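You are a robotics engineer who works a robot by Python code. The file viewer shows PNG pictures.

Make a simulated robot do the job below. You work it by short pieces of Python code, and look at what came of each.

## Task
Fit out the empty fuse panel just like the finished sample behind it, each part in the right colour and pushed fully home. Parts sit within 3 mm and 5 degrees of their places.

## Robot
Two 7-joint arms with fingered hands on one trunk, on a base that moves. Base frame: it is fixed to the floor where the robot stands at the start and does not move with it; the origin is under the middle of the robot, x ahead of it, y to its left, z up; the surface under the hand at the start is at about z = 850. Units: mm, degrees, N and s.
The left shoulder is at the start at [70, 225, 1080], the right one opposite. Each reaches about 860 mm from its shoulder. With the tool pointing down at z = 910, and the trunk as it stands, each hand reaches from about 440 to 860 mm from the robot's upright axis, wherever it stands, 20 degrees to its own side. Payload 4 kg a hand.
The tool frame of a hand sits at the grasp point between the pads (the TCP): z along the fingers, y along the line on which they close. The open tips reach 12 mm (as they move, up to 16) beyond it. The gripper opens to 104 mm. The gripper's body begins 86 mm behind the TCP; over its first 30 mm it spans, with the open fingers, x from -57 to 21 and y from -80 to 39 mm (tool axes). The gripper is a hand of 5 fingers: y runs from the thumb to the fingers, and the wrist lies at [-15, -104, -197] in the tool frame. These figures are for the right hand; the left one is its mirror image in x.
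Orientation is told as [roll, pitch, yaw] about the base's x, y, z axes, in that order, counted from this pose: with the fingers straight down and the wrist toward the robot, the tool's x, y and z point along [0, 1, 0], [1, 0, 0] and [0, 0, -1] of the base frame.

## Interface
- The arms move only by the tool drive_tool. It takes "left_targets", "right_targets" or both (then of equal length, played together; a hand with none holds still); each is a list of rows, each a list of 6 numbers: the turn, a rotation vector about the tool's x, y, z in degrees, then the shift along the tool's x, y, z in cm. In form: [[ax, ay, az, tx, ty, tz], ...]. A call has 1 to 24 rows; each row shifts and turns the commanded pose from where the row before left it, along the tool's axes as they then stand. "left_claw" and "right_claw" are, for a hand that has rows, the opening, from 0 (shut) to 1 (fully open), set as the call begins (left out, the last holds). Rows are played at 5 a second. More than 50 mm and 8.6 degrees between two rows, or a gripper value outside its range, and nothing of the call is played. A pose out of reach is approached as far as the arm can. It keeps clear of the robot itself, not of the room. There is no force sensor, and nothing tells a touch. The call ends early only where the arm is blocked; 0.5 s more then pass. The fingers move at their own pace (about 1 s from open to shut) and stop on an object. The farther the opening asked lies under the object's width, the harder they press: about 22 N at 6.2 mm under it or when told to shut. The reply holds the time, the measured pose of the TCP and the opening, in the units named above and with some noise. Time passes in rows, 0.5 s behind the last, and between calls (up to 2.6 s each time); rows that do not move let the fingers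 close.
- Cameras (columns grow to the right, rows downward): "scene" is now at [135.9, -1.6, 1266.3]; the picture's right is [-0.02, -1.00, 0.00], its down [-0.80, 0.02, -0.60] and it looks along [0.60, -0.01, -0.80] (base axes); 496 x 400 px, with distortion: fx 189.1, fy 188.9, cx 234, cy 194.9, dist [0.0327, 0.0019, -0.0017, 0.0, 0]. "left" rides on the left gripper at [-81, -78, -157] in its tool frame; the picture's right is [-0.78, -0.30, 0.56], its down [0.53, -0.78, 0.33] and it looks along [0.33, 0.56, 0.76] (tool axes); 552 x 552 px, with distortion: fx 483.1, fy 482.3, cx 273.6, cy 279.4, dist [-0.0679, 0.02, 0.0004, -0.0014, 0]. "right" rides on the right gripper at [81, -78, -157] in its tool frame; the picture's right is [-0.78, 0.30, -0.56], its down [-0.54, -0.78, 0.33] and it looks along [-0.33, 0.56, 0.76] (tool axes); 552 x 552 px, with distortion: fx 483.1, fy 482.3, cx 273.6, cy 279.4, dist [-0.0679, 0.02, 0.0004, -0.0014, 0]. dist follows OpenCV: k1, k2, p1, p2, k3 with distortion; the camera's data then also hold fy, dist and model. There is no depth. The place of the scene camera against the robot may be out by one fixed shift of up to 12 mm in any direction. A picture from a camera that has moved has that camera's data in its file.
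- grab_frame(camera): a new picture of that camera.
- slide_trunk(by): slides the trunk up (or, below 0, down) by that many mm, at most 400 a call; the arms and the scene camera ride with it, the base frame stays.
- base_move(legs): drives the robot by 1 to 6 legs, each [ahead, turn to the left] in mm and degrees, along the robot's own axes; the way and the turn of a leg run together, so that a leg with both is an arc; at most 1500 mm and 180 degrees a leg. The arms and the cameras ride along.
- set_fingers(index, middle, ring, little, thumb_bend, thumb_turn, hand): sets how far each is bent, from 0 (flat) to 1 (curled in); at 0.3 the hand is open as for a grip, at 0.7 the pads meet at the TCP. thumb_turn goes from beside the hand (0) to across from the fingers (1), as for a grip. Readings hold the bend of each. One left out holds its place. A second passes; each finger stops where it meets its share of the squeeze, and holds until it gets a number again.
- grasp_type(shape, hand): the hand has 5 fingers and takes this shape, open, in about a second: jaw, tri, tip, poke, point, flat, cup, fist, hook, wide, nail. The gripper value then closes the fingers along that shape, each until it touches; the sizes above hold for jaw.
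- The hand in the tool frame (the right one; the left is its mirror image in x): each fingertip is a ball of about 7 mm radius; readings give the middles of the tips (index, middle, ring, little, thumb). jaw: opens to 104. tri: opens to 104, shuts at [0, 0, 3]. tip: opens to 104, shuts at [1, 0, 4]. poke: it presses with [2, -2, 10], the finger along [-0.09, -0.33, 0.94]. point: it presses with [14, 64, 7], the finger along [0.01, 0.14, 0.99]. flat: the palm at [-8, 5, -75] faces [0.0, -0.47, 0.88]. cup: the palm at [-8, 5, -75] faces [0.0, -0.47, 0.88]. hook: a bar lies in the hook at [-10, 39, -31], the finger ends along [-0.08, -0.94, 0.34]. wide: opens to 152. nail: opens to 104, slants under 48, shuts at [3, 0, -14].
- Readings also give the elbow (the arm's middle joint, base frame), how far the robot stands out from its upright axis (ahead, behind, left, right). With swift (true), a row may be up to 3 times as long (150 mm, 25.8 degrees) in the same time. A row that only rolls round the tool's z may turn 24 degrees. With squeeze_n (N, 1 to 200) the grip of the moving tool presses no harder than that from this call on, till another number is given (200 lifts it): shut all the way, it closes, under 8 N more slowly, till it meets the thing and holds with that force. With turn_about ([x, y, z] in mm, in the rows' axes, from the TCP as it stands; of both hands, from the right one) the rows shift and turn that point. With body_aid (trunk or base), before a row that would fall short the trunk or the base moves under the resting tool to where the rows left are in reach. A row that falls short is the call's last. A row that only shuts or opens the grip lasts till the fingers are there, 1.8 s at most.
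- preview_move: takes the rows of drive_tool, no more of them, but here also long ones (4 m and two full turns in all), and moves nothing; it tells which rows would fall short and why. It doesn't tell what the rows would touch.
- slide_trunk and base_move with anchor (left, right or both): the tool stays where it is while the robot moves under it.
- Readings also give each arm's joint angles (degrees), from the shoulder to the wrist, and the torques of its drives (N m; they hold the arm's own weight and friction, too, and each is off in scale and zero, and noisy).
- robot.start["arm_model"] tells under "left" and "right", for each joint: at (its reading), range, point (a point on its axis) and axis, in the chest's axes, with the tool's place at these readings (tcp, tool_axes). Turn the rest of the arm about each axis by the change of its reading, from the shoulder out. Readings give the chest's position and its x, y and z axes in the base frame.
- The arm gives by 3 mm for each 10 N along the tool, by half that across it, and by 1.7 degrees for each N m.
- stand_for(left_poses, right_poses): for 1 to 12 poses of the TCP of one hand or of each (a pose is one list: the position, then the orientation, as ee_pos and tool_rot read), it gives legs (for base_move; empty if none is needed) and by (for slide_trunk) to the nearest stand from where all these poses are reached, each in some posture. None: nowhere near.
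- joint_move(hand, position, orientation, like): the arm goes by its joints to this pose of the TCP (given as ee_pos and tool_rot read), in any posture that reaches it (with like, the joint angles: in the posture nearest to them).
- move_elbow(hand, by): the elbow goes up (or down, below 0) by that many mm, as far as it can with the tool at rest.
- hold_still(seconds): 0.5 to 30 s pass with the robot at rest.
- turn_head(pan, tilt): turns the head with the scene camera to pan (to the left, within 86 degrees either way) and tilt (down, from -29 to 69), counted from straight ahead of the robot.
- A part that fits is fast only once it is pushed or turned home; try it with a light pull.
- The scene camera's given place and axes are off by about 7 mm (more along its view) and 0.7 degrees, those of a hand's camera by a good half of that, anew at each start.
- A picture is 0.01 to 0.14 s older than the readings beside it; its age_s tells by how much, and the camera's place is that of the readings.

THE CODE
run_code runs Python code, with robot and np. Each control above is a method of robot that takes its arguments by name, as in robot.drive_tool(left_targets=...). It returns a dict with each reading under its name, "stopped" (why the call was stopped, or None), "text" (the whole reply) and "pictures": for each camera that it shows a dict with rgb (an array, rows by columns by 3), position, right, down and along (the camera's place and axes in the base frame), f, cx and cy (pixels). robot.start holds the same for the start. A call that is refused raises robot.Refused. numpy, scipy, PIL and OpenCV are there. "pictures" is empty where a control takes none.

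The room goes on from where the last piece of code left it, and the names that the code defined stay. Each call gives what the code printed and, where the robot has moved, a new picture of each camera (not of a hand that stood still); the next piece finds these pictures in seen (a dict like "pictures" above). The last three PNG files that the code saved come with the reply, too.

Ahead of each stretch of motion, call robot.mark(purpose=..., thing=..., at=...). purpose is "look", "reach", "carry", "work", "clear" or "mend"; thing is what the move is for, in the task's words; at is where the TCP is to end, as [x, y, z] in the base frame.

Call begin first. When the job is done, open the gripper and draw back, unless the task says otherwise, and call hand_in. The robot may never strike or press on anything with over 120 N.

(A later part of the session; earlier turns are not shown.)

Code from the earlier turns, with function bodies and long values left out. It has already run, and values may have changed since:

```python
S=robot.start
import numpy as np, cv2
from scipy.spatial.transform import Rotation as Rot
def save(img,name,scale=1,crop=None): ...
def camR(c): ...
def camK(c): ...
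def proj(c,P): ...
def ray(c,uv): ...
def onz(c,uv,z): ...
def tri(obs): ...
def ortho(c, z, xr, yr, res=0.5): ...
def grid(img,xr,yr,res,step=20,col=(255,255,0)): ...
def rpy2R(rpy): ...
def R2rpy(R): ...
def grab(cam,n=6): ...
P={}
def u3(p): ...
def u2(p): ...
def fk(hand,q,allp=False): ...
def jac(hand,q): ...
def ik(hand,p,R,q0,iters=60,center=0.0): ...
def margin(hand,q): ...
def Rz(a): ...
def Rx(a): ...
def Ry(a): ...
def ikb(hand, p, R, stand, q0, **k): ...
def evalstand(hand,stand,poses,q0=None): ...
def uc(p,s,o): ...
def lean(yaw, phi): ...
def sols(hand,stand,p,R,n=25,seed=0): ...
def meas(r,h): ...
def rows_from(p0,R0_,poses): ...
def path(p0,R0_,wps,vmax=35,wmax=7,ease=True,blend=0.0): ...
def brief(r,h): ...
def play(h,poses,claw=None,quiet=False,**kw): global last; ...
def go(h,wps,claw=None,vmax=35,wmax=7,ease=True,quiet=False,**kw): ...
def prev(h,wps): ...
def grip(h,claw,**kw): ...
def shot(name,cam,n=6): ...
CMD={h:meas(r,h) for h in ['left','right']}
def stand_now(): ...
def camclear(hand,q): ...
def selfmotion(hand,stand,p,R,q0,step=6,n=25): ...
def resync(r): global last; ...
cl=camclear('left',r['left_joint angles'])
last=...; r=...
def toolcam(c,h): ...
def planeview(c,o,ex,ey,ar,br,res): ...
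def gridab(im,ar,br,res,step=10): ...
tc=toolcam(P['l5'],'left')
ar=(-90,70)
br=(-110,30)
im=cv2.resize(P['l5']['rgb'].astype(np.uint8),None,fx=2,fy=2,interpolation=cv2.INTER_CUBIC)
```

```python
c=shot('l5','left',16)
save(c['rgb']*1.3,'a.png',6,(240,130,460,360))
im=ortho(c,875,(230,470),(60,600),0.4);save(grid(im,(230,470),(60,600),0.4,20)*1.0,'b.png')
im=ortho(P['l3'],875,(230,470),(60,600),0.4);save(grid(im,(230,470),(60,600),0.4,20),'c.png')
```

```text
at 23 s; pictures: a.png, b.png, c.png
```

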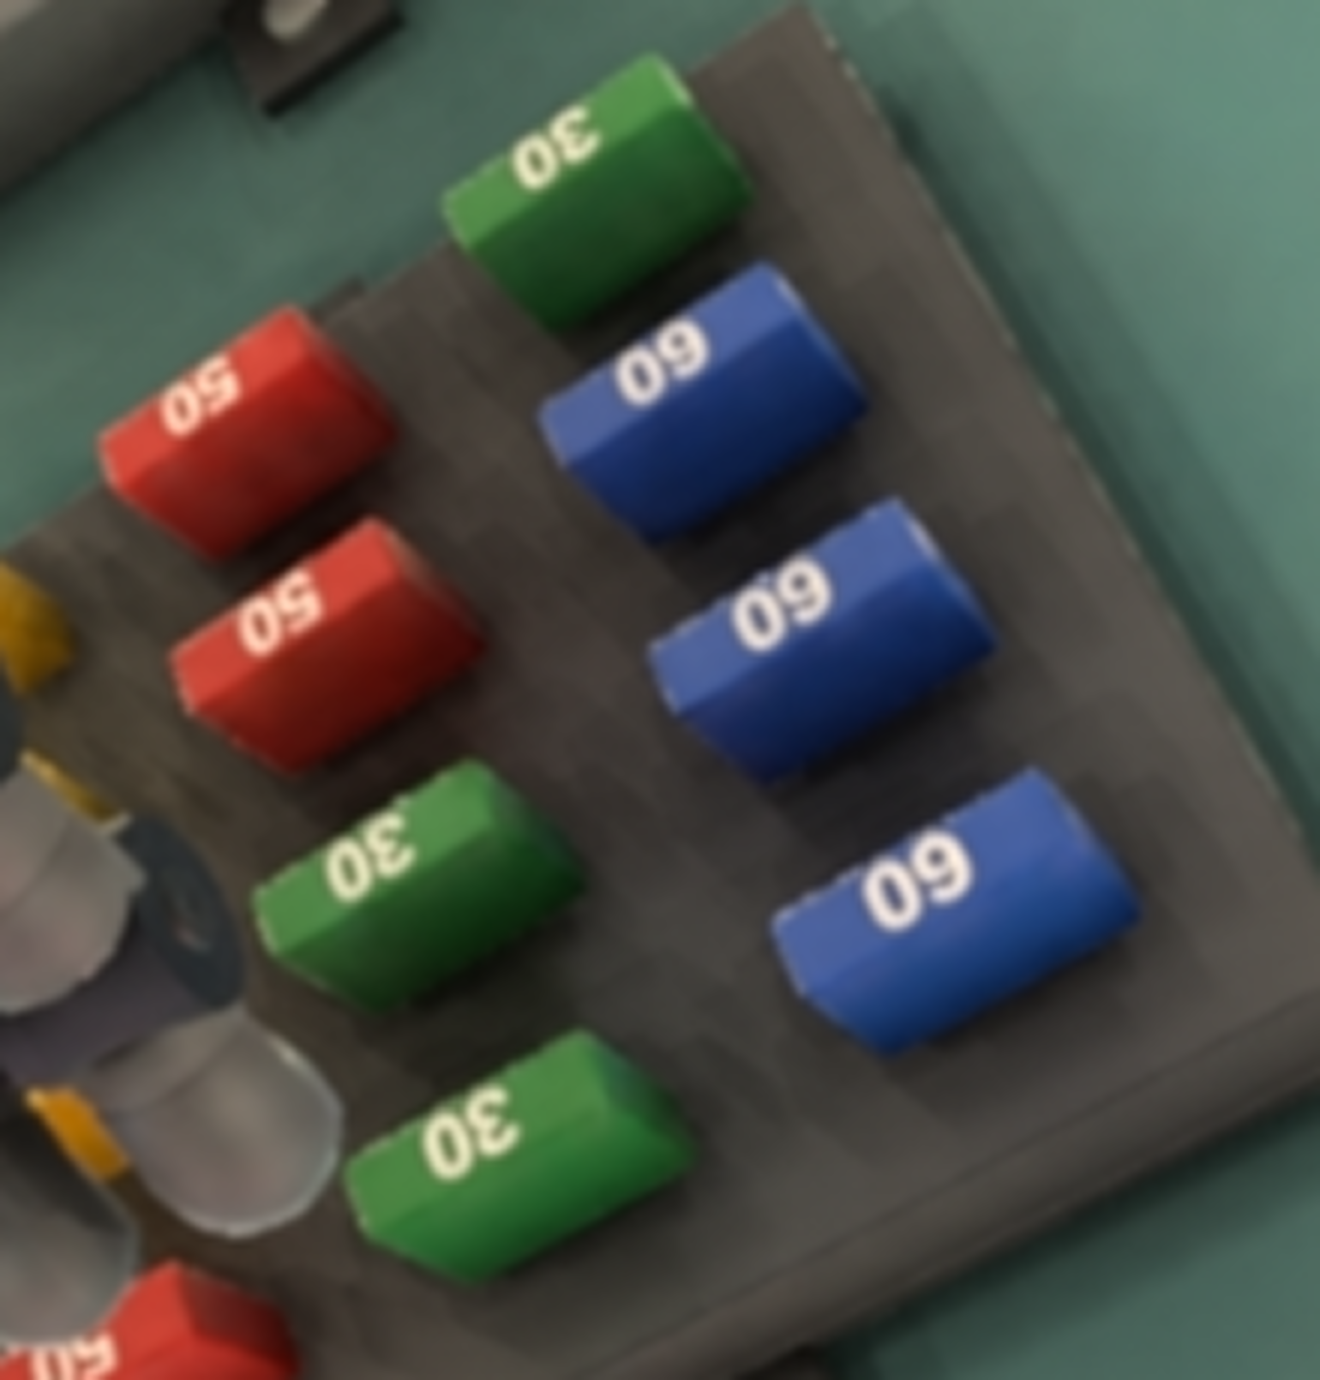

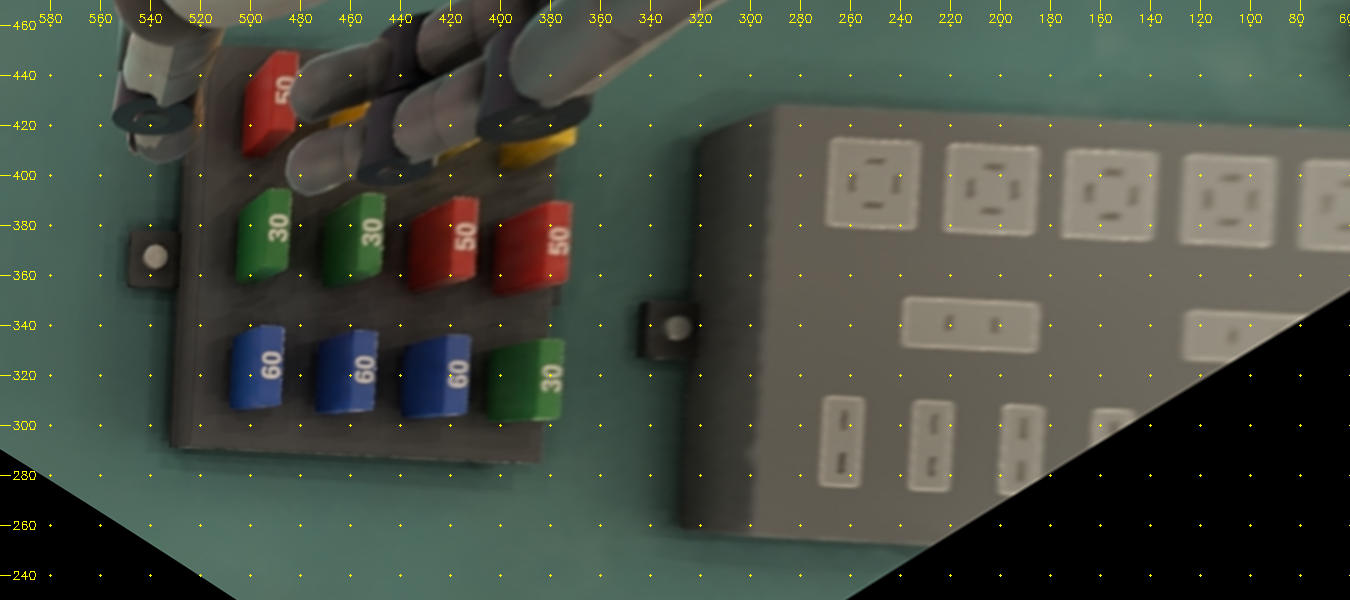

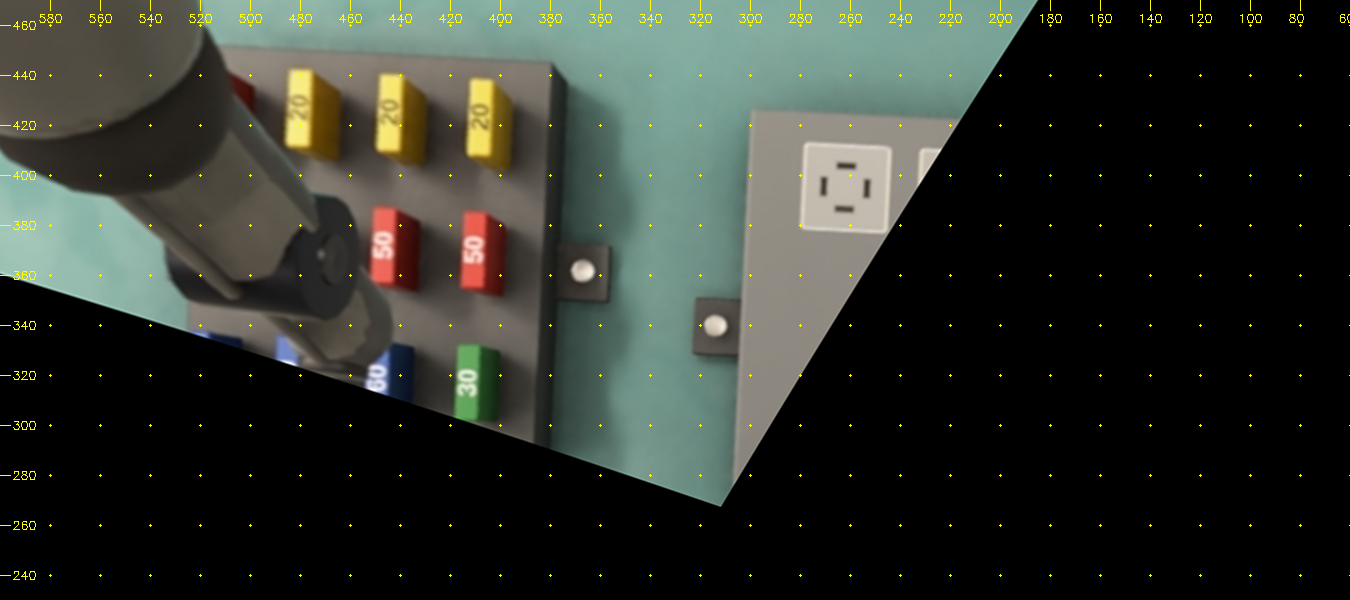

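```python
ims=[]
for k in ['l5','r5','s0']:
    im=ortho(P[k],882.5,(230,450),(-100,340),0.33);ims.append(grid(im,(230,450),(-100,340),0.33,20))
    save(ims[-1],k+'_o.png')
```

```text
at 23 s; pictures: l5_o.png, r5_o.png, s0_o.png
```

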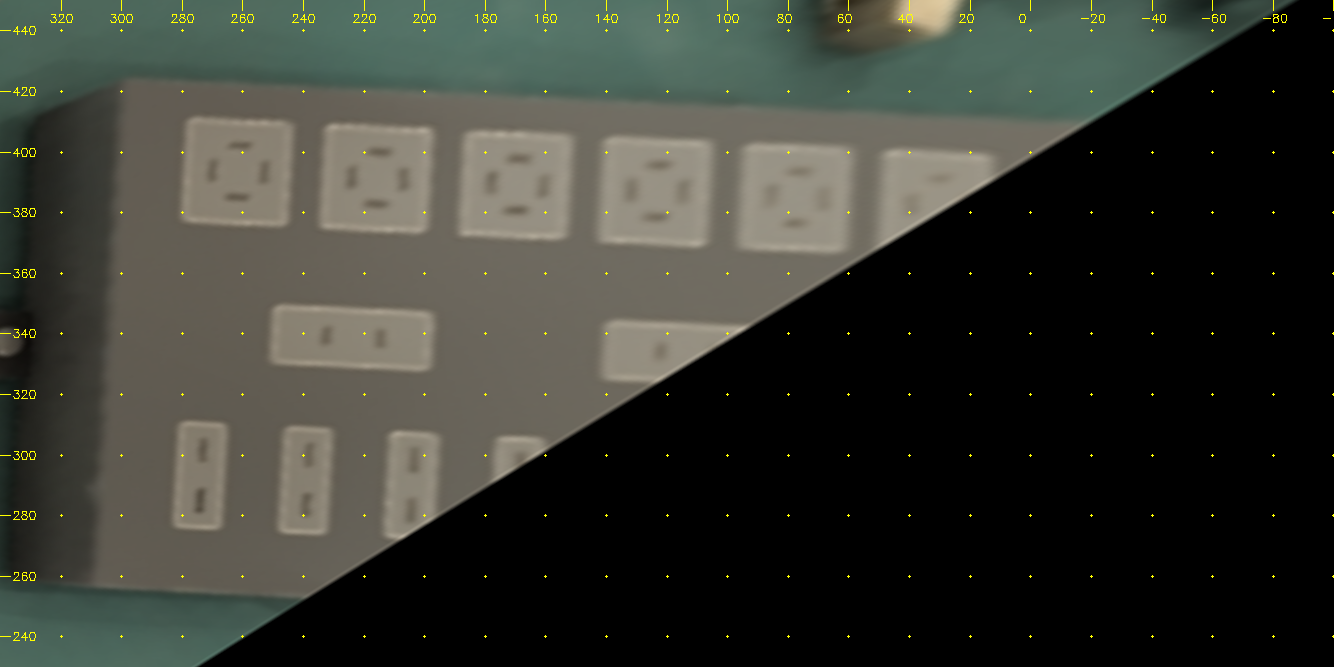

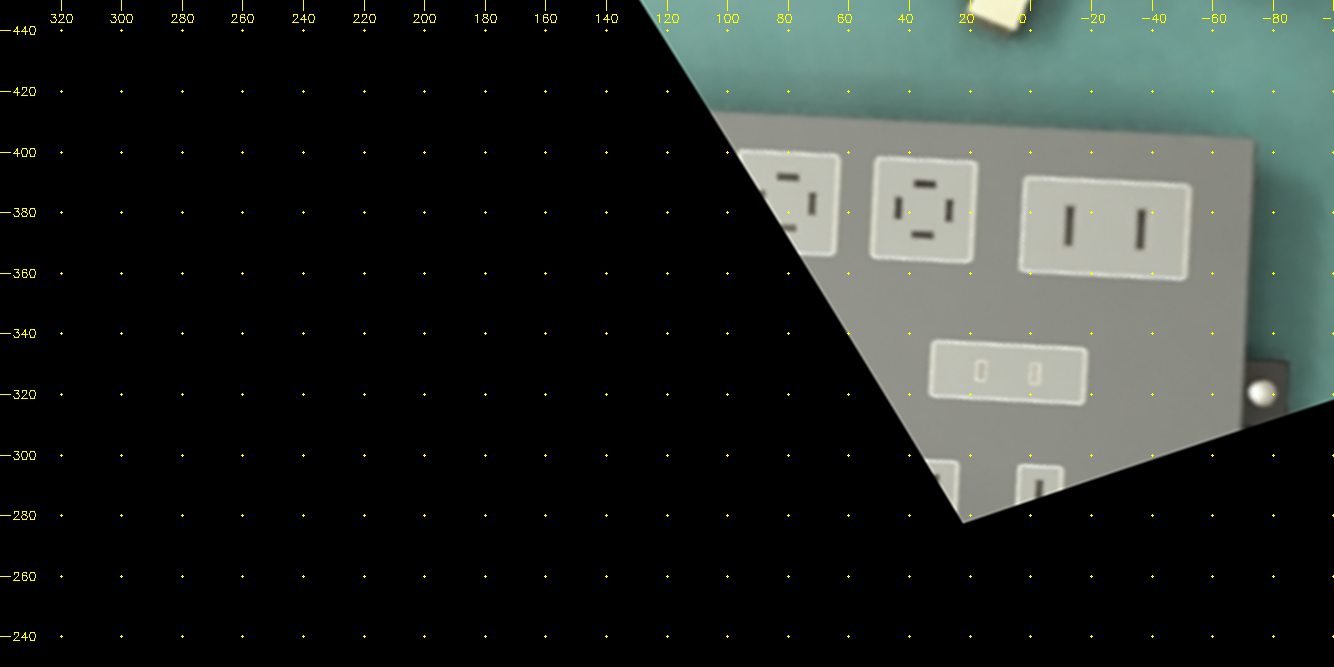

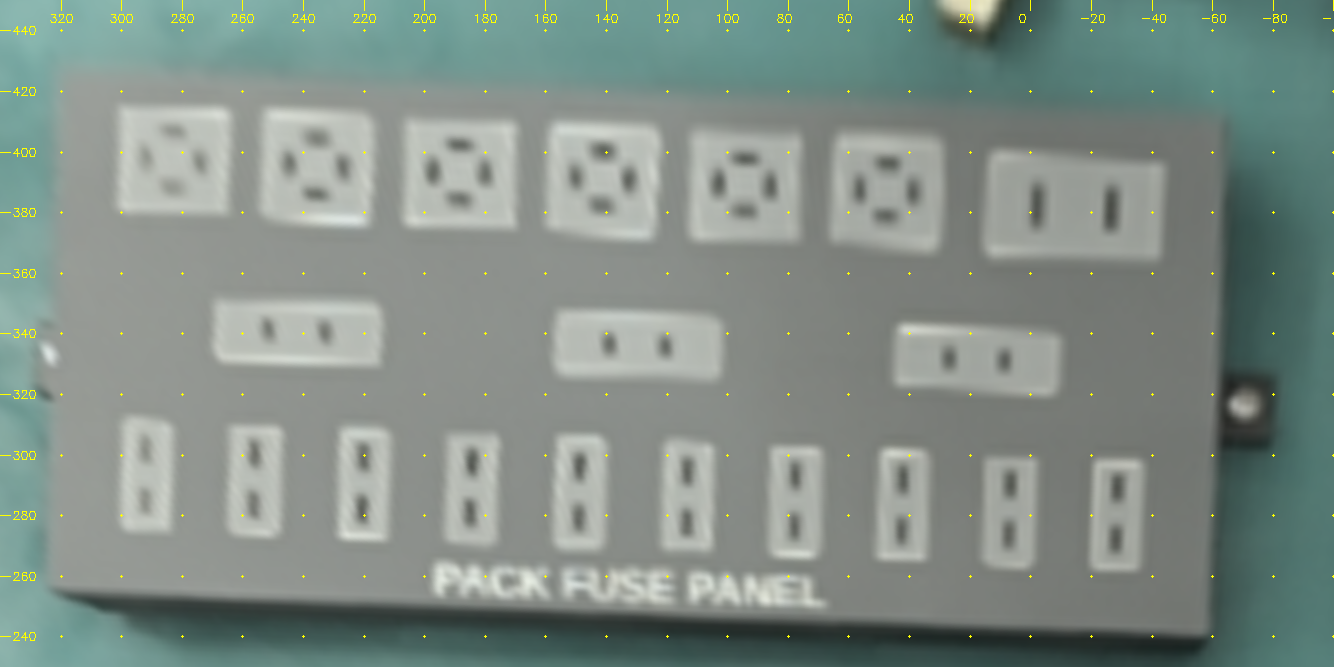

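```python
VIS=r'''
from scipy.optimize import least_squares
from scipy.ndimage import map_coordinates, gaussian_filter, gaussian_filter1d
def rv2R(v): return Rot.from_rotvec(np.radians(v)).as_matrix()
def R2rv(R): return Rot.from_matrix(R).as_rotvec(degrees=True)
def withpose(c,p,R):
    d=dict(c);d['position']=np.array(p,float);d['right'],d['down'],d['along']=R[:,0],R[:,1],R[:,2];return d
def samp(img,uv,order=1):
    if img.ndim==2: return map_coordinates(img,[uv[...,1],uv[...,0]],order=order,mode='nearest')
    return np.stack([map_coordinates(img[...,k],[uv[...,1],uv[...,0]],order=order,mode='nearest') for k in range(img.shape[2])],-1)
def layout(L):
    S={}
    for i in range(10): S['f%d'%(i+1)]=(L['uf'],L['vf']+(4.5-i)*L['pf'],34.0,15.0)
    for i in range(3): S['c%d'%(i+1)]=(0,(1-i)*L['pc'],19.0,52.0)
    for i in range(6): S['r%d'%(i+1)]=(L['ur'],L['vr']-i*L['pr'],34.0,34.0)
    S['o']=(L['uo'],L['vo'],31.5,55.0)
    return S
def sockpos(name,L=None):
    L=L or LAY;s=layout(L)[name]
    return np.array([L['x'],L['y'],L['z']])+Rz(L['yaw'])@np.array([s[0],s[1],0])
def peak(y,xs):
    i=int(np.argmax(y))
    if i==0 or i==len(y)-1: return None,0
    den=y[i-1]-2*y[i]+y[i+1]
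    return xs[i]+(xs[1]-xs[0])*0.5*(y[i-1]-y[i+1])/den,y[i]
def find_socket(c,name,search=3.0,g=None):
    if g is None: g=c['rgb'].mean(2)
    s=layout(LAY)[name];o=sockpos(name);R=Rz(LAY['yaw']);hu,hv=s[2]/2,s[3]/2
    cor=proj(c,[o+R@np.array([a*(hu+1.5),b*(hv+1.5),0]) for a in(-1,1) for b in(-1,1)])
    if ((o-c['position'])@c['along'])<50 or cor.min()<2 or cor[:,0].max()>g.shape[1]-3 or cor[:,1].max()>g.shape[0]-3: return None
    res=0.2;mmpx=np.linalg.norm(o-c['position'])/c['f']
    du=dv=0
    for it,sr in enumerate([search,1.5]):
        vals=[]
        for ax,sg in [(0,1),(0,-1),(1,1),(1,-1)]:
            h=(hu,hv)[ax];ho=(hv,hu)[ax]-2.5
            a=np.arange(-sr-3,sr+3.01,res);b=np.linspace(-ho,ho,max(9,int(ho*2)))
            A,B=np.meshgrid(sg*(h+a),b)
            U,V=(A,B) if ax==0 else (B,A)
            Pt=o+np.stack([U.ravel()+du,V.ravel()+dv,0*U.ravel()],1)@R.T
            im=samp(g,proj(c,Pt),3 if False else 1).reshape(A.shape)
            gr=-gaussian_filter1d(im,max(0.35,mmpx*0.6)/res,axis=1,order=1)/res
            m=np.abs(a)<=sr+0.8
            pk,st=peak(gr.mean(0)[m],a[m])
            if pk is None: return None
            w=np.abs(a-pk)<0.3
            cons=np.percentile(gr[:,w].mean(1),15)/max(st,1e-6)
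            vals.append((pk,st,cons))
        vals=np.array(vals)
        du+=(vals[0,0]-vals[1,0])/2;dv+=(vals[2,0]-vals[3,0])/2
    eu=vals[0,0]+vals[1,0];ev=vals[2,0]+vals[3,0]
    ok=vals[:,2].min()>0.55 and vals[:,1].min()>4 and vals[:,1].min()>0.3*vals[:,1].max() and -0.5<eu<3 and -0.5<ev<3
    return dict(uv=proj(c,o+R@np.array([du,dv,0]))[0],du=du,dv=dv,eu=eu,ev=ev,st=vals[:,1].min(),cons=vals[:,2].min(),ok=ok)
def find_sockets(c,search=3.0,skip=()):
    g=c['rgb'].mean(2);out={}
    for n in layout(LAY):
        if n in skip: continue
        f=find_socket(c,n,search,g)
        if f: out[n]=f
    return out
BOXV=np.array([[a,b,d] for a in(-1,1) for b in(-1,1) for d in(-1,1)],float)
BOXE=[(i,j) for i in range(8) for j in range(i+1,8) if np.abs(BOXV[i]-BOXV[j]).sum()==2]
def box_edges(c,p,R,dims):
    cl=R.T@(c['position']-p);h=np.array(dims)/2;out=[]
    for i,j in BOXE:
        ax=[k for k in range(3) if BOXV[i][k]==BOXV[j][k]]
        vis=[cl[k]*BOXV[i][k]-h[k]>0 for k in ax]
        if any(vis): out.append((i,j,sum(vis)==1))
    return out
def box_obs(c,p,R,dims,search=4,step=2.5,inner=True,mask=None,chan=None,minst=4,skipe=None):
    img=c['rgb'] if chan is None else chan(c['rgb'])
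    if img.ndim==2: img=img[...,None]
    h=np.array(dims)/2;obs=[];cc=proj(c,p)[0]
    for i,j,sil in box_edges(c,p,R,dims):
        if not sil and not inner: continue
        if skipe is not None and skipe(BOXV[i],BOXV[j]): continue
        a,b=proj(c,[p+R@(BOXV[i]*h),p+R@(BOXV[j]*h)]);Lp=np.linalg.norm(b-a)
        if Lp<7: continue
        t=(b-a)/Lp;n=np.array([-t[1],t[0]])
        if n@((a+b)/2-cc)<0: n=-n
        ts=np.linspace(3/Lp,1-3/Lp,max(2,int((Lp-6)/step)+1))
        loc=BOXV[i]+ts[:,None]*(BOXV[j]-BOXV[i])
        uv=proj(c,p+(loc*h)@R.T)
        s=np.arange(-search-3,search+3.01,0.25)
        pts=uv[:,None,:]+s[None,:,None]*n
        im=img if sil else c['rgb']
        pr=(samp(im,pts-t*0.8)+samp(im,pts)+samp(im,pts+t*0.8))/3
        gr=gaussian_filter1d(pr,2.8,axis=1,order=1)*4
        if sil and chan is not None: gm=np.maximum(-gr[...,0],0)
        else: gm=np.sqrt((gr**2).mean(2))
        m=np.abs(s)<=search
        for k in range(len(ts)):
            if uv[k].min()<3 or uv[k,0]>img.shape[1]-4 or uv[k,1]>img.shape[0]-4: continue
            if mask is not None and mask[int(round(uv[k,1])),int(round(uv[k,0]))]: continue
            y=gm[k][m];xs=s[m]
            ii=int(np.argmax(y*np.exp(-0.5*(xs/(search*1.0))**2)))
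            while 0<ii<len(y)-1 and (y[ii+1]>y[ii] or y[ii-1]>y[ii]): ii+=1 if y[ii+1]>y[ii] else -1
            if ii<=0 or ii>=len(y)-1 or y[ii]<minst: continue
            d=xs[ii]+0.25*0.5*(y[ii-1]-y[ii+1])/(y[ii-1]-2*y[ii]+y[ii+1]-1e-9)
            obs.append(np.r_[loc[k],uv[k]+d*n,n,1.0 if sil else 0.5,y[ii]])
    return np.array(obs).reshape(-1,9)
def box_res(c,p,R,dims,ob):
    if len(ob)==0: return np.zeros(0)
    uv=proj(c,p+(ob[:,:3]*np.array(dims)/2)@R.T)
    return ((uv-ob[:,3:5])*ob[:,5:7]).sum(1)*ob[:,7]
def fit_box(cams,p,R,dims,sp=(5,5,5),sr=(5,5,5),sd=(0.01,0.01,0.01),searches=(6,4,2.5,2),frame=None,pprior=None,**kw):
    # priors are in the axes of frame (default: base)
    F=np.eye(3) if frame is None else frame
    p0,R00,d0=np.array(p,float),R.copy(),np.array(dims,float);x=np.zeros(9);sig=np.r_[sp,sr,sd]
    def un(x): y=x*sig;return p0+F@y[:3],rv2R(F@y[3:6])@R00,d0+y[6:]
    for s in searches:
        p,R,d=un(x);obs=[box_obs(c,p,R,d,search=s,**kw) for c in cams]
        def f(x):
            p,R,d=un(x)
            e=np.concatenate([box_res(c,p,R,d,o) for c,o in zip(cams,obs)])
            sc=max(0.35,s/8)
            return np.r_[np.sign(e)*sc*np.sqrt(np.log1p((e/sc)**2))/0.6,x]
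        sol=least_squares(f,x,diff_step=None,x_scale=1.0);x=sol.x
    p,R,d=un(x);e=np.concatenate([box_res(c,p,R,d,o) for c,o in zip(cams,obs)])
    cov=np.sqrt(np.diag(np.linalg.inv(sol.jac.T@sol.jac)))*sig
    return dict(p=p,R=R,d=d,n=len(e),mad=float(np.median(np.abs(e))) if len(e) else 9,inl=float((np.abs(e)<0.6).mean()) if len(e) else 0,obs=obs,sd=cov,x=x*sig)
def overlay(c,boxes=(),pts=(),scale=6,center=None,half=80,gain=1.0,obs=(),lines=()):
    if center is None: center=proj(c,boxes[0][0])[0]
    H,W=c['rgb'].shape[:2]
    x0=int(np.clip(center[0]-half,0,W-2*half));y0=int(np.clip(center[1]-half,0,H-2*half))
    im=cv2.resize(np.clip(c['rgb'][y0:y0+2*half,x0:x0+2*half]*gain,0,255).astype(np.uint8),None,fx=scale,fy=scale,interpolation=cv2.INTER_CUBIC)
    def T(uv): return tuple(int(round(v*16)) for v in ((np.array(uv)-[x0,y0]+0.5)*scale-0.5))
    for b in boxes:
        p,R,d=b[:3];col=b[3] if len(b)>3 else (255,0,255)
        V=proj(c,p+(BOXV*np.array(d)/2)@R.T)
        for i,j,s in box_edges(c,p,R,d): cv2.line(im,T(V[i]),T(V[j]),col,1,cv2.LINE_AA,4)
    for a,b,col in lines:
        V=proj(c,[a,b]);cv2.line(im,T(V[0]),T(V[1]),col,1,cv2.LINE_AA,4)
    for q in pts: cv2.circle(im,T(proj(c,q)[0]),48,(0,255,255),1,cv2.LINE_AA,4)
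    for o in obs:
        for k in o: cv2.circle(im,T(k[3:5]),20,(255,255,0),-1,cv2.LINE_AA,4)
    return im
'''
exec(VIS)
LAY=dict(x=333.,y=116.5,z=882.5,yaw=-2.8,uf=-47.,vf=0.,pf=34.5,pc=109.,ur=54.,vr=147.,pr=45.4,uo=49.,vo=-139.)
for k in ['l5','l3','r5','r3']:
    f=find_sockets(P[k],search=5)
    print(k)
    for n,v in f.items(): print('  ',n,{a:(round(float(b),2)) for a,b in v.items() if a!='uv'})
```

```text
l5
   f1 {'du': -0.41, 'dv': 0.23, 'eu': 1.69, 'ev': 1.51, 'st': 14.14, 'cons': 0.93, 'ok': 1.0}
   f2 {'du': -0.36, 'dv': -0.09, 'eu': 1.73, 'ev': 1.61, 'st': 12.64, 'cons': 0.92, 'ok': 1.0}
   c1 {'du': 0.44, 'dv': -1.35, 'eu': 1.03, 'ev': 1.69, 'st': 11.73, 'cons': 0.91, 'ok': 1.0}
   r1 {'du': -0.79, 'dv': 1.13, 'eu': 1.08, 'ev': 1.62, 'st': 12.63, 'cons': 0.9, 'ok': 1.0}
   r2 {'du': -0.71, 'dv': 0.61, 'eu': 1.14, 'ev': 2.0, 'st': 11.38, 'cons': 0.87, 'ok': 1.0}
   r3 {'du': -0.6, 'dv': -0.05, 'eu': 1.24, 'ev': 2.16, 'st': 10.06, 'cons': 0.87, 'ok': 1.0}
   r4 {'du': -0.51, 'dv': -0.81, 'eu': 1.34, 'ev': 2.34, 'st': 8.83, 'cons': 0.9, 'ok': 1.0}
   r5 {'du': -0.38, 'dv': -1.6, 'eu': 1.43, 'ev': 2.44, 'st': 7.54, 'cons': 0.9, 'ok': 1.0}
l3
r5
   c3 {'du': -0.38, 'dv': -0.2, 'eu': 0.53, 'ev': 0.22, 'st': 28.63, 'cons': 0.92, 'ok': 1.0}
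   r6 {'du': -2.16, 'dv': 1.24, 'eu': 0.33, 'ev': 0.53, 'st': 28.34, 'cons': 0.91, 'ok': 1.0}
   o {'du': -0.3, 'dv': 0.15, 'eu': 0.94, 'ev': 1.07, 'st': 26.33, 'cons': 0.92, 'ok': 1.0}
r3
at 23 s; pictures: none, as the robot has not moved
```

```python
RCOL=[['red','yellow','yellow','yellow'],['green','green','red','red'],['blue','blue','blue','green']]
def chan_for(col):
    if col=='red': return lambda I:I[...,0]-0.5*(I[...,1]+I[...,2])
    if col=='yellow': return lambda I:0.5*(I[...,0]+I[...,1])-I[...,2]
    if col=='green': return lambda I:I[...,1]-0.35*I[...,0]-0.65*I[...,2]
    if col=='blue': return lambda I:I[...,2]-0.5*(I[...,0]+I[...,1])
    return None
RK=dict(x=368.,y=453.,z=897.,yaw=-2.5,px=52.,py=35.)
def rackpos(i,j,K=None):
    K=K or RK
    return np.array([K['x'],K['y'],K['z']])+Rz(K['yaw'])@np.array([(1-i)*K['px'],(1.5-j)*K['py'],0])
# labels' middles, read off the pictures
lab5={(1,3):(199,396),(1,2):(279,613),(1,1):(370,856),(1,0):(470,1132),(2,3):(556,147),(2,2):(663,362),(2,1):(782,604),(2,0):(917,881)}
lab3={(1,3):(512,700),(1,2):(368,758),(2,3):(608,963),(0,3):(428,464),(0,2):(297,526),(0,1):(169,585)}
for k in [(1,3),(1,2),(2,3)]:
    print(k,*tri([(P['l5'],uc(lab5[k],6,(240,130))),(P['l3'],uc(lab3[k],4,(240,290)))]))
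```

```text
(1, 3) [365.02 401.15 899.93] [array([ 0.1, -0.1]), array([-0.1, -0.1])]
(1, 2) [366.8  434.95 899.91] [array([-0.1,  0.1]), array([0. , 0.1])]
(2, 3) [315.47 403.29 899.44] [array([-0.2,  0.1]), array([0.1, 0.2])]
at 23 s; pictures: none, as the robot has not moved
```

```python
RK=dict(x=367.5,y=452.,z=899.8,yaw=-2.5,px=50.,py=34.)
FD=np.array([29.2,8.9,21.6])
bx=[];ob=[];FUSE={}
for (i,j) in lab5:
    cams=[P['l5']]+([P['l3']] if (i,j) in [(1,3),(1,2),(2,3)] else [])
    two=len(cams)==2
    f=fit_box(cams,rackpos(i,j)-[0,0,FD[2]/2],Rz(RK['yaw']),FD,sp=(3,3,3 if two else 0.5),sr=(0.3,0.3,3),sd=(2,2,2),chan=chan_for(RCOL[i][j]))
    FUSE[i,j]=f;bx.append((f['p'],f['R'],f['d']));ob.append(f['obs'][0])
    print((i,j),f['p'],'top',round(f['p'][2]+f['d'][2]/2,2),R2rv(f['R']),f['d'],f['n'],round(f['mad'],2),round(f['inl'],2))
save(overlay(P['l5'],bx,center=(350,245),half=115,scale=5,gain=1.3,obs=ob),'a.png')
```

```text
(1, 3) [365.27 401.17 889.3 ] top 899.8 [-0.11 -0.02 -2.89] [28.04  8.43 20.99] 108 0.12 0.94
(1, 2) [366.96 435.07 889.54] top 899.97 [-0.03 -0.01 -2.76] [27.74  8.53 20.86] 110 0.16 0.89
(1, 1) [368.44 468.59 889.  ] top 899.58 [-0.02  0.   -2.74] [28.01  8.24 21.17] 58 0.13 0.95
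(1, 0) [369.99 502.55 889.  ] top 899.88 [ 0.05 -0.06 -2.56] [27.99  8.11 21.77] 66 0.14 0.82
(2, 3) [315.45 403.68 889.  ] top 899.4 [-0.16  0.   -2.79] [28.3   8.38 20.79] 114 0.14 0.92
(2, 2) [317.02 437.47 888.98] top 899.5 [-0.01  0.03 -2.8 ] [28.31  8.25 21.02] 65 0.11 0.91
(2, 1) [318.71 471.32 888.99] top 899.47 [-0.03  0.05 -2.66] [28.17  8.34 20.98] 70 0.14 0.89
(2, 0) [320.36 505.21 889.  ] top 900.28 [ 0.04 -0.04 -2.44] [28.3   7.59 22.56] 64 0.13 0.88
at 23 s; pictures: a.png
```

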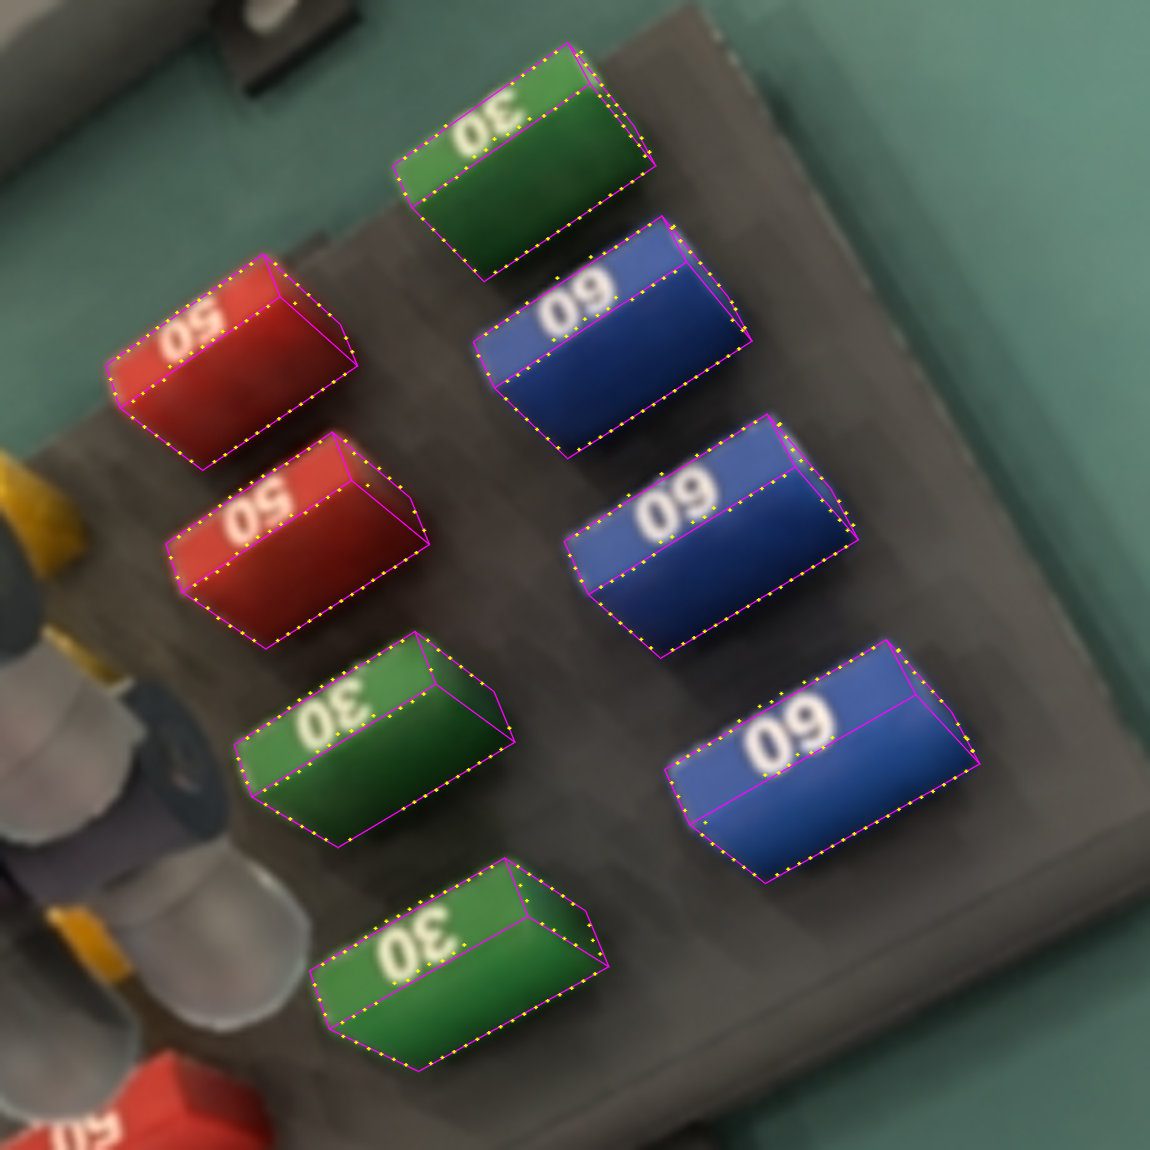

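```python
r=go('left',[([370,502.5,925],lean(-92.7,0))],claw=0.18)
print(r['left_fingertips'],camclear('left',r['left_joint angles']))
c=shot('l6','left',12)
tc=toolcam(c,'left')
save(overlay(tc,pts=c['tips'][[0,1,4]],center=(280,365),half=75,scale=8,gain=1.4),'a.png')
```

```text
t=24.5 left pos [369.9 502.1 924.4] rot [0.0, 0.2, -92.7] dev [-0.1 -0.4 -0.6] rdev [ 0.2 -0.  -0. ] open 18.4 q [87.8, 69.5, -98.8, 85.3, 127.6, -73.7, -86.2] elb [93.6, 667.6, 1179.4] chestz 1188.7 stopped None
[[-8.9, 15.7, 4.6], [8.5, 17.2, 3.3], [24.9, -7.2, -55.5], [36.9, -7.5, -60.9], [-0.4, -17.0, 2.7]] 69.92109581675346
at 25 s; pictures: scene, left, a.png
```

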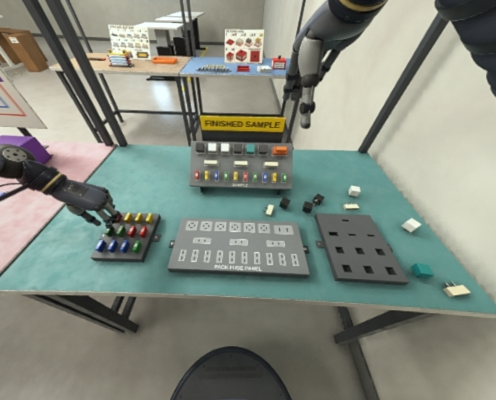

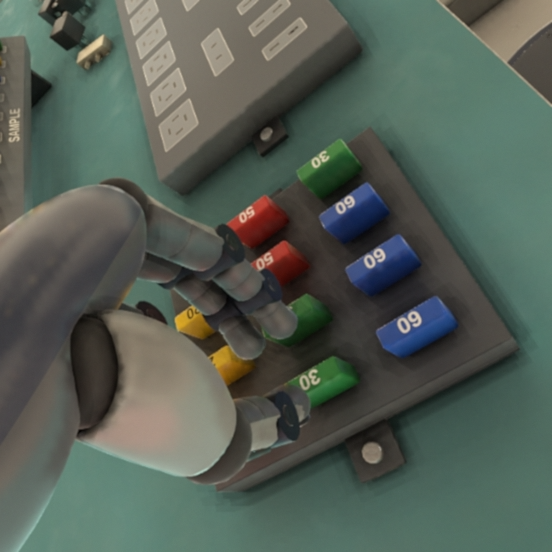

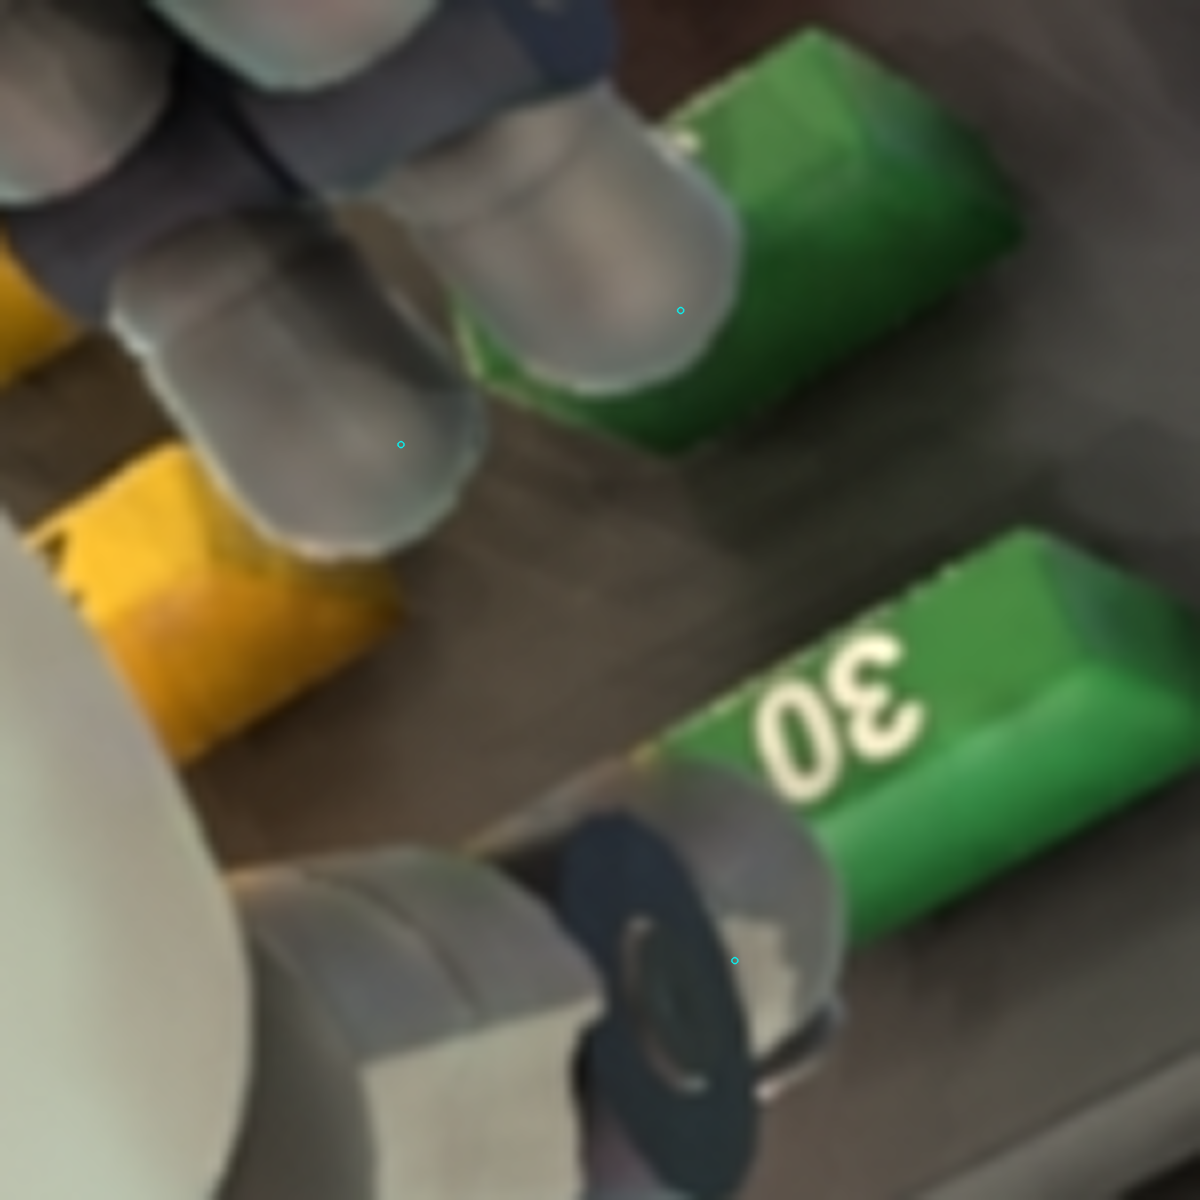

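```python
BA=r'''
def nominal_mount(h):
    ts=[];Rs=[]
    for c in P.values():
        if c.get('cam')==h and 'meas' in c:
            p,R=c['meas'];ts.append(R.T@(c['position']-p));Rs.append(R.T@camR(c))
    return np.mean(ts,0),Rot.from_matrix(np.array(Rs)).mean().as_matrix(),len(ts)
def toolobs(c):
    h=c['cam'];t,Rm=NOM[h]
    R1=camR(c)@Rm.T;p,R=c['meas']
    Ra=Rot.from_matrix(np.array([R1,R])).mean().as_matrix()
    p1=c['position']-Ra@t
    return (p+p1)/2,Ra
def mount(h,m=None):
    m=MNT[h] if m is None else m;t,Rm=NOM[h]
    return t+m[:3],rv2R(m[3:])@Rm
def toolpose(c,d=None):
    p,R=toolobs(c);d=c.get('corr',np.zeros(6)) if d is None else d
    return p+d[:3],rv2R(d[3:])@R
def cal(c,m=None,d=None):
    p,R=toolpose(c,d);t,Rm=mount(c['cam'],m)
    return withpose(c,p+R@t,R@Rm)
def tcam(c,m=None):
    return withpose(c,*mount(c['cam'],m))
LK=['x','y','z','yaw','uf','vf','pf','pc','ur','vr','pr','uo','vo']
def run_ba(names,verbose=True):
    global FD
    fk_=sorted({k for n in names for k in P[n].get('fobs',{})})
    x0=np.r_[MNT['left'],MNT['right'],[LAY[k] for k in LK],RKZ[0],RKZ[1],FD,np.array([FXY[k] for k in fk_]).ravel(),np.array([P[n].get('corr',np.zeros(6)) for n in names]).ravel()]
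    o1=12+len(LK);o2=o1+5;o3=o2+2*len(fk_)
    TO={n:toolobs(P[n]) for n in names}
    def res(x,parts=False):
        M={'left':x[:6],'right':x[6:12]};L=dict(zip(LK,x[12:o1]));out=[];info={}
        for h in M: out.append(M[h]/[2.5,2.5,2.5,.3,.3,.3])
        out.append((x[12:o1]-LAY0)/np.array([20,20,20,5,3,3,1,3,3,3,1,3,3]))
        out.append((x[o1:o1+5]-[899.8,-2.7,28.1,8.35,21])/[10,3,1,1,1])
        lay=layout(L);Rp=Rz(L['yaw']);op=np.array([L['x'],L['y'],L['z']]);Rk=Rz(x[o1+1]);fd=x[o1+2:o1+5]
        for i,n in enumerate(names):
            c=P[n];d=x[o3+6*i:o3+6*i+6];p,R=TO[n];p=p+d[:3];R=rv2R(d[3:])@R;t,Rm=mount(c['cam'],M[c['cam']])
            cc=withpose(c,p+R@t,R@Rm);out.append(d/[.45,.45,.45,.07,.07,.07]);e1=e2=e3=np.zeros(0)
            so=c.get('sobs',{})
            if so:
                Pt=op+np.array([[lay[k][0],lay[k][1],0] for k in so])@Rp.T
                e1=(proj(cc,Pt)-np.array(list(so.values()))).ravel();out.append(rob(e1,0.3)/0.15)
            if c.get('fobs'):
                e2=np.concatenate([box_res(cc,np.r_[x[o2+2*fk_.index(k):o2+2*fk_.index(k)+2],x[o1]-fd[2]/2],Rk,fd,ob) for k,ob in c['fobs'].items()]);out.append(rob(e2,0.4)/0.8)
            if c.get('tobs'):
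                e3=(proj(withpose(c,t,Rm),c['tips'][list(c['tobs'])])-np.array(list(c['tobs'].values()))).ravel();out.append(e3/2.0)
            if parts: info[n]=(e1,e2,e3,d)
        return info if parts else np.concatenate(out)
    sol=least_squares(res,x0,method='lm');x=sol.x
    sd=np.sqrt(np.diag(np.linalg.inv(sol.jac.T@sol.jac)))
    MNT['left']=x[:6];MNT['right']=x[6:12];LAY.update(zip(LK,x[12:o1]));RKZ[:]=x[o1:o1+2];FD=x[o1+2:o1+5]
    for i,k in enumerate(fk_): FXY[k]=x[o2+2*i:o2+2*i+2]
    for i,n in enumerate(names): P[n]['corr']=x[o3+6*i:o3+6*i+6]
    if verbose:
        print('mount L',x[:6],sd[:6]);print('mount R',x[6:12],sd[6:12]);print({k:round(float(v),2) for k,v in LAY.items()},sd[12:o1]);print('rack',RKZ,FD,sd[o1:o2])
        for n,(a,b,t,d) in res(x,True).items():
            print(n,'sock',len(a)//2,round(float(np.sqrt(np.mean(a**2))),2) if len(a) else '','fuse',len(b),round(float(np.median(np.abs(b))),2) if len(b) else '','tips',t.round(1),'corr',d)
def rob(e,s): return np.sign(e)*s*np.sqrt(np.log1p((e/s)**2))
def fuse_box(k): return np.r_[FXY[k],RKZ[0]-FD[2]/2],Rz(RKZ[1]),FD
def obs_fuses(n,ks):
    c=P[n];cc=cal(c);c['fobs']={}
    for k in ks:
        ch=chan_for(RCOL[k[0]][k[1]])
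        f=fit_box([cc],*fuse_box(k),sp=(3,3,0.3),sr=(0.1,0.1,0.5),chan=ch)
        if f['inl']>0.6 and f['n']>25: c['fobs'][k]=f['obs'][0]
        else: print('bad fuse',n,k,f['inl'],f['n'])
def obs_socks(n,skip=(),search=3.0):
    c=P[n];f=find_sockets(cal(c),search,skip);c['sobs']={k:v['uv'] for k,v in f.items() if v['ok']};return f
'''
exec(BA)
for k,h,r_ in [('l0','left',S),('r0','right',S)]:
    P[k]['cam']=h;P[k]['meas']=meas(r_,h)
P['l3'].update(cam='left',meas=(np.array([370.4,338.2,1119.5]),rpy2R([0,0.1,-0.1])))
P['r3'].update(cam='right',meas=(np.array([356.9,-122.7,1136.0]),rpy2R([0,0,-0.1])))
for h in ['left','right']:
    t,R,n=nominal_mount(h);print(h,n,t,R.round(4).tolist())
Mx=np.diag([-1,1,1.])
Rl=nominal_mount('left')[1];Rr=nominal_mount('right')[1]
Rr_=Mx@Rl@Mx; print(Rr_.round(4).tolist(),R2rv(Rr@Rr_.T))
```

```text
left 5 [ -81.89  -78.13 -157.25] [[-0.7766, 0.5345, 0.3334], [-0.2961, -0.7768, 0.5557], [0.5561, 0.3329, 0.7616]]
right 3 [  81.05  -77.42 -157.77] [[-0.7762, -0.5342, -0.335], [0.2957, -0.7776, 0.5549], [-0.5569, 0.3316, 0.7615]]
[[-0.7766, -0.5345, -0.3334], [0.2961, -0.7768, 0.5557], [-0.5561, 0.3329, 0.7616]] [ 0.04 -0.07  0.06]
at 25 s; pictures: none, as the robot has not moved
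```

```python
Rn=Rot.from_matrix(np.array([Rl,Rl,Mx@Rr@Mx])).mean().as_matrix()
NOM={'left':(np.array([-81.2,-78,-157.2]),Rn),'right':(np.array([81.2,-78,-157.2]),Mx@Rn@Mx)}
MNT={'left':np.zeros(6),'right':np.zeros(6)}
LAY0=np.array([LAY[k] for k in LK])
RKZ=np.array([899.7,-2.75]);FD=np.array([28.1,8.35,21.0])
RK=dict(x=367.7,y=451.8,z=899.7,yaw=-2.75,px=49.8,py=33.85)
FXY={(i,j):rackpos(i,j)[:2] for i in range(3) for j in range(4)}
obs_fuses('l5',list(lab5));obs_fuses('l3',[(0,1),(0,2),(0,3),(1,2),(1,3),(2,3)]);obs_fuses('l6',[(2,0),(2,1),(2,2),(2,3)])
for n in ['l5','l6','r5']: obs_socks(n);print(n,list(P[n]['sobs']))
P['l6']['tobs']={0:uc((605,255),8,(205,290)),1:uc((345,422),8,(205,290)),4:uc((695,915),8,(205,290))}
P['l5']['tobs']={0:uc((561,637),2,(0,0)),1:uc((493,678),2,(0,0)),4:uc((588,817),2,(0,0))}
# socket r1 in l3 from its four slots
sl=np.mean([uc(p,4,(240,290)) for p in [(1084,212),(1150,232),(1129,292),(1064,271)]],0);P['l3']['sobs']={'r1':sl}
run_ba(['l3','l5','l6','r5'])
print({k:v.round(2) for k,v in FXY.items()})
```

```text
l5 ['f1', 'f2', 'c1', 'r1', 'r2', 'r3', 'r4', 'r5']
l6 ['f1', 'c1', 'r1', 'r2', 'r3']
r5 ['c3', 'r6', 'o']
mount L [ 0.66 -0.27  2.71  0.17 -0.17  0.08] [0.81 0.7  1.12 0.13 0.12 0.17]
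mount R [-0.32 -0.28 -0.93  0.01 -0.05  0.12] [1.99 2.02 2.06 0.22 0.22 0.28]
{'x': 332.19, 'y': 114.69, 'z': 878.43, 'yaw': -2.85, 'uf': -47.86, 'vf': 0.7, 'pf': 34.79, 'pc': 109.7, 'ur': 52.84, 'vr': 150.22, 'pr': 45.84, 'uo': 49.61, 'vo': -139.69} [1.24 1.26 1.12 0.2  0.21 1.15 0.29 0.5  0.18 0.67 0.23 0.36 0.63]
rack [896.23  -2.79] [28.28  8.45 21.  ] [0.9  0.27 0.13 0.09 0.17]
l3 sock 1 0.04 fuse 287 0.17 tips [] corr [ 0.09  0.04 -0.12 -0.01 -0.01  0.03]
l5 sock 8 0.02 fuse 494 0.16 tips [ 0.3  0.3  0.5  0.1 -3.8 -0.7] corr [ 0.13 -0.24  0.2  -0.02 -0.01  0.01]
l6 sock 5 0.03 fuse 344 0.15 tips [ 3.7  2.   0.9 -1.8 -1.1  1.4] corr [-0.2   0.21 -0.1   0.03  0.01 -0.04]
r5 sock 3 0.02 fuse 0  tips [] corr [-0.01 -0.01  0.03 -0.    0.   -0.01]
{(0, 0): array([419.88, 500.13]), (0, 1): array([418.2 , 467.09]), (0, 2): array([416.41, 433.08]), (0, 3): array([414.42, 399.07]), (1, 0): array([369.55, 503.2 ]), (1, 1): array([367.89, 469.23]), (1, 2): array([366.36, 435.49]), (1, 3): array([364.61, 401.66]), (2, 0): array([319.8, 505.8]), (2, 1): array([318.05, 471.95]), (2, 2): array([316.32, 438.16]), (2, 3): array([314.67, 404.32])}
at 25 s; pictures: none, as the robot has not moved
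```

```python
c=P['l6'];pt,Rt_=toolpose(c);print(pt-c['cmd'][0],R2rv(Rt_@c['cmd'][1].T))
OFF={'left':pt-c['cmd'][0],'right':np.zeros(3)}
Rg=lean(-92.8,0)
tgt=np.r_[FXY[1,0],891.0]+Rg@np.array([0,0.4,0])-OFF['left']
r=go('left',[(np.r_[tgt[:2],912],Rg),(tgt,Rg)],claw=0.145,vmax=12)
shot('l7','left');
r=grip('left',0.0)
print(r['left_fingertips'],r['left_bend'])
shot('l8','left')
a=overlay(cal(P['l7']),[fuse_box((1,0))],center=(280,365),half=75,scale=5,gain=1.4)
b=overlay(cal(P['l8']),[fuse_box((1,0))],center=(280,365),half=75,scale=5,gain=1.4)
save(np.hstack([a,b]),'a.png')
```

```text
[-0.29 -0.46 -0.43] [ 0.23 -0.   -0.08]
t=25.8 left pos [370.4 502.7 894.7] rot [0.1, 0.0, -92.7] dev [ 0.6 -0.6  3.3] rdev [-0.  -0.1  0.1] open 14.6 q [83.7, 68.6, -98.8, 83.6, 128.0, -70.7, -89.5] elb [96.4, 666.2, 1172.1] chestz 1188.4 stopped None
t=26.7 left pos [370.2 503.6 891.5] rot [0.1, 0.2, -92.8] dev [0.4 0.3 0.1] rdev [ 0.2 -0.1 -0. ] open 3.9 q [83.6, 68.5, -99.0, 83.6, 127.7, -70.6, -89.4] elb [94.4, 666.2, 1171.7] chestz 1188.1 stopped None
[[-9.3, 8.9, 4.2], [8.8, 9.1, 4.5], [25.1, -6.8, -57.2], [35.3, -7.7, -63.6], [-0.3, -7.4, 1.8]] [0.69, 0.69, 0.96, 0.98, 0.68, 1.0]
at 27 s; pictures: scene, left, a.png
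```

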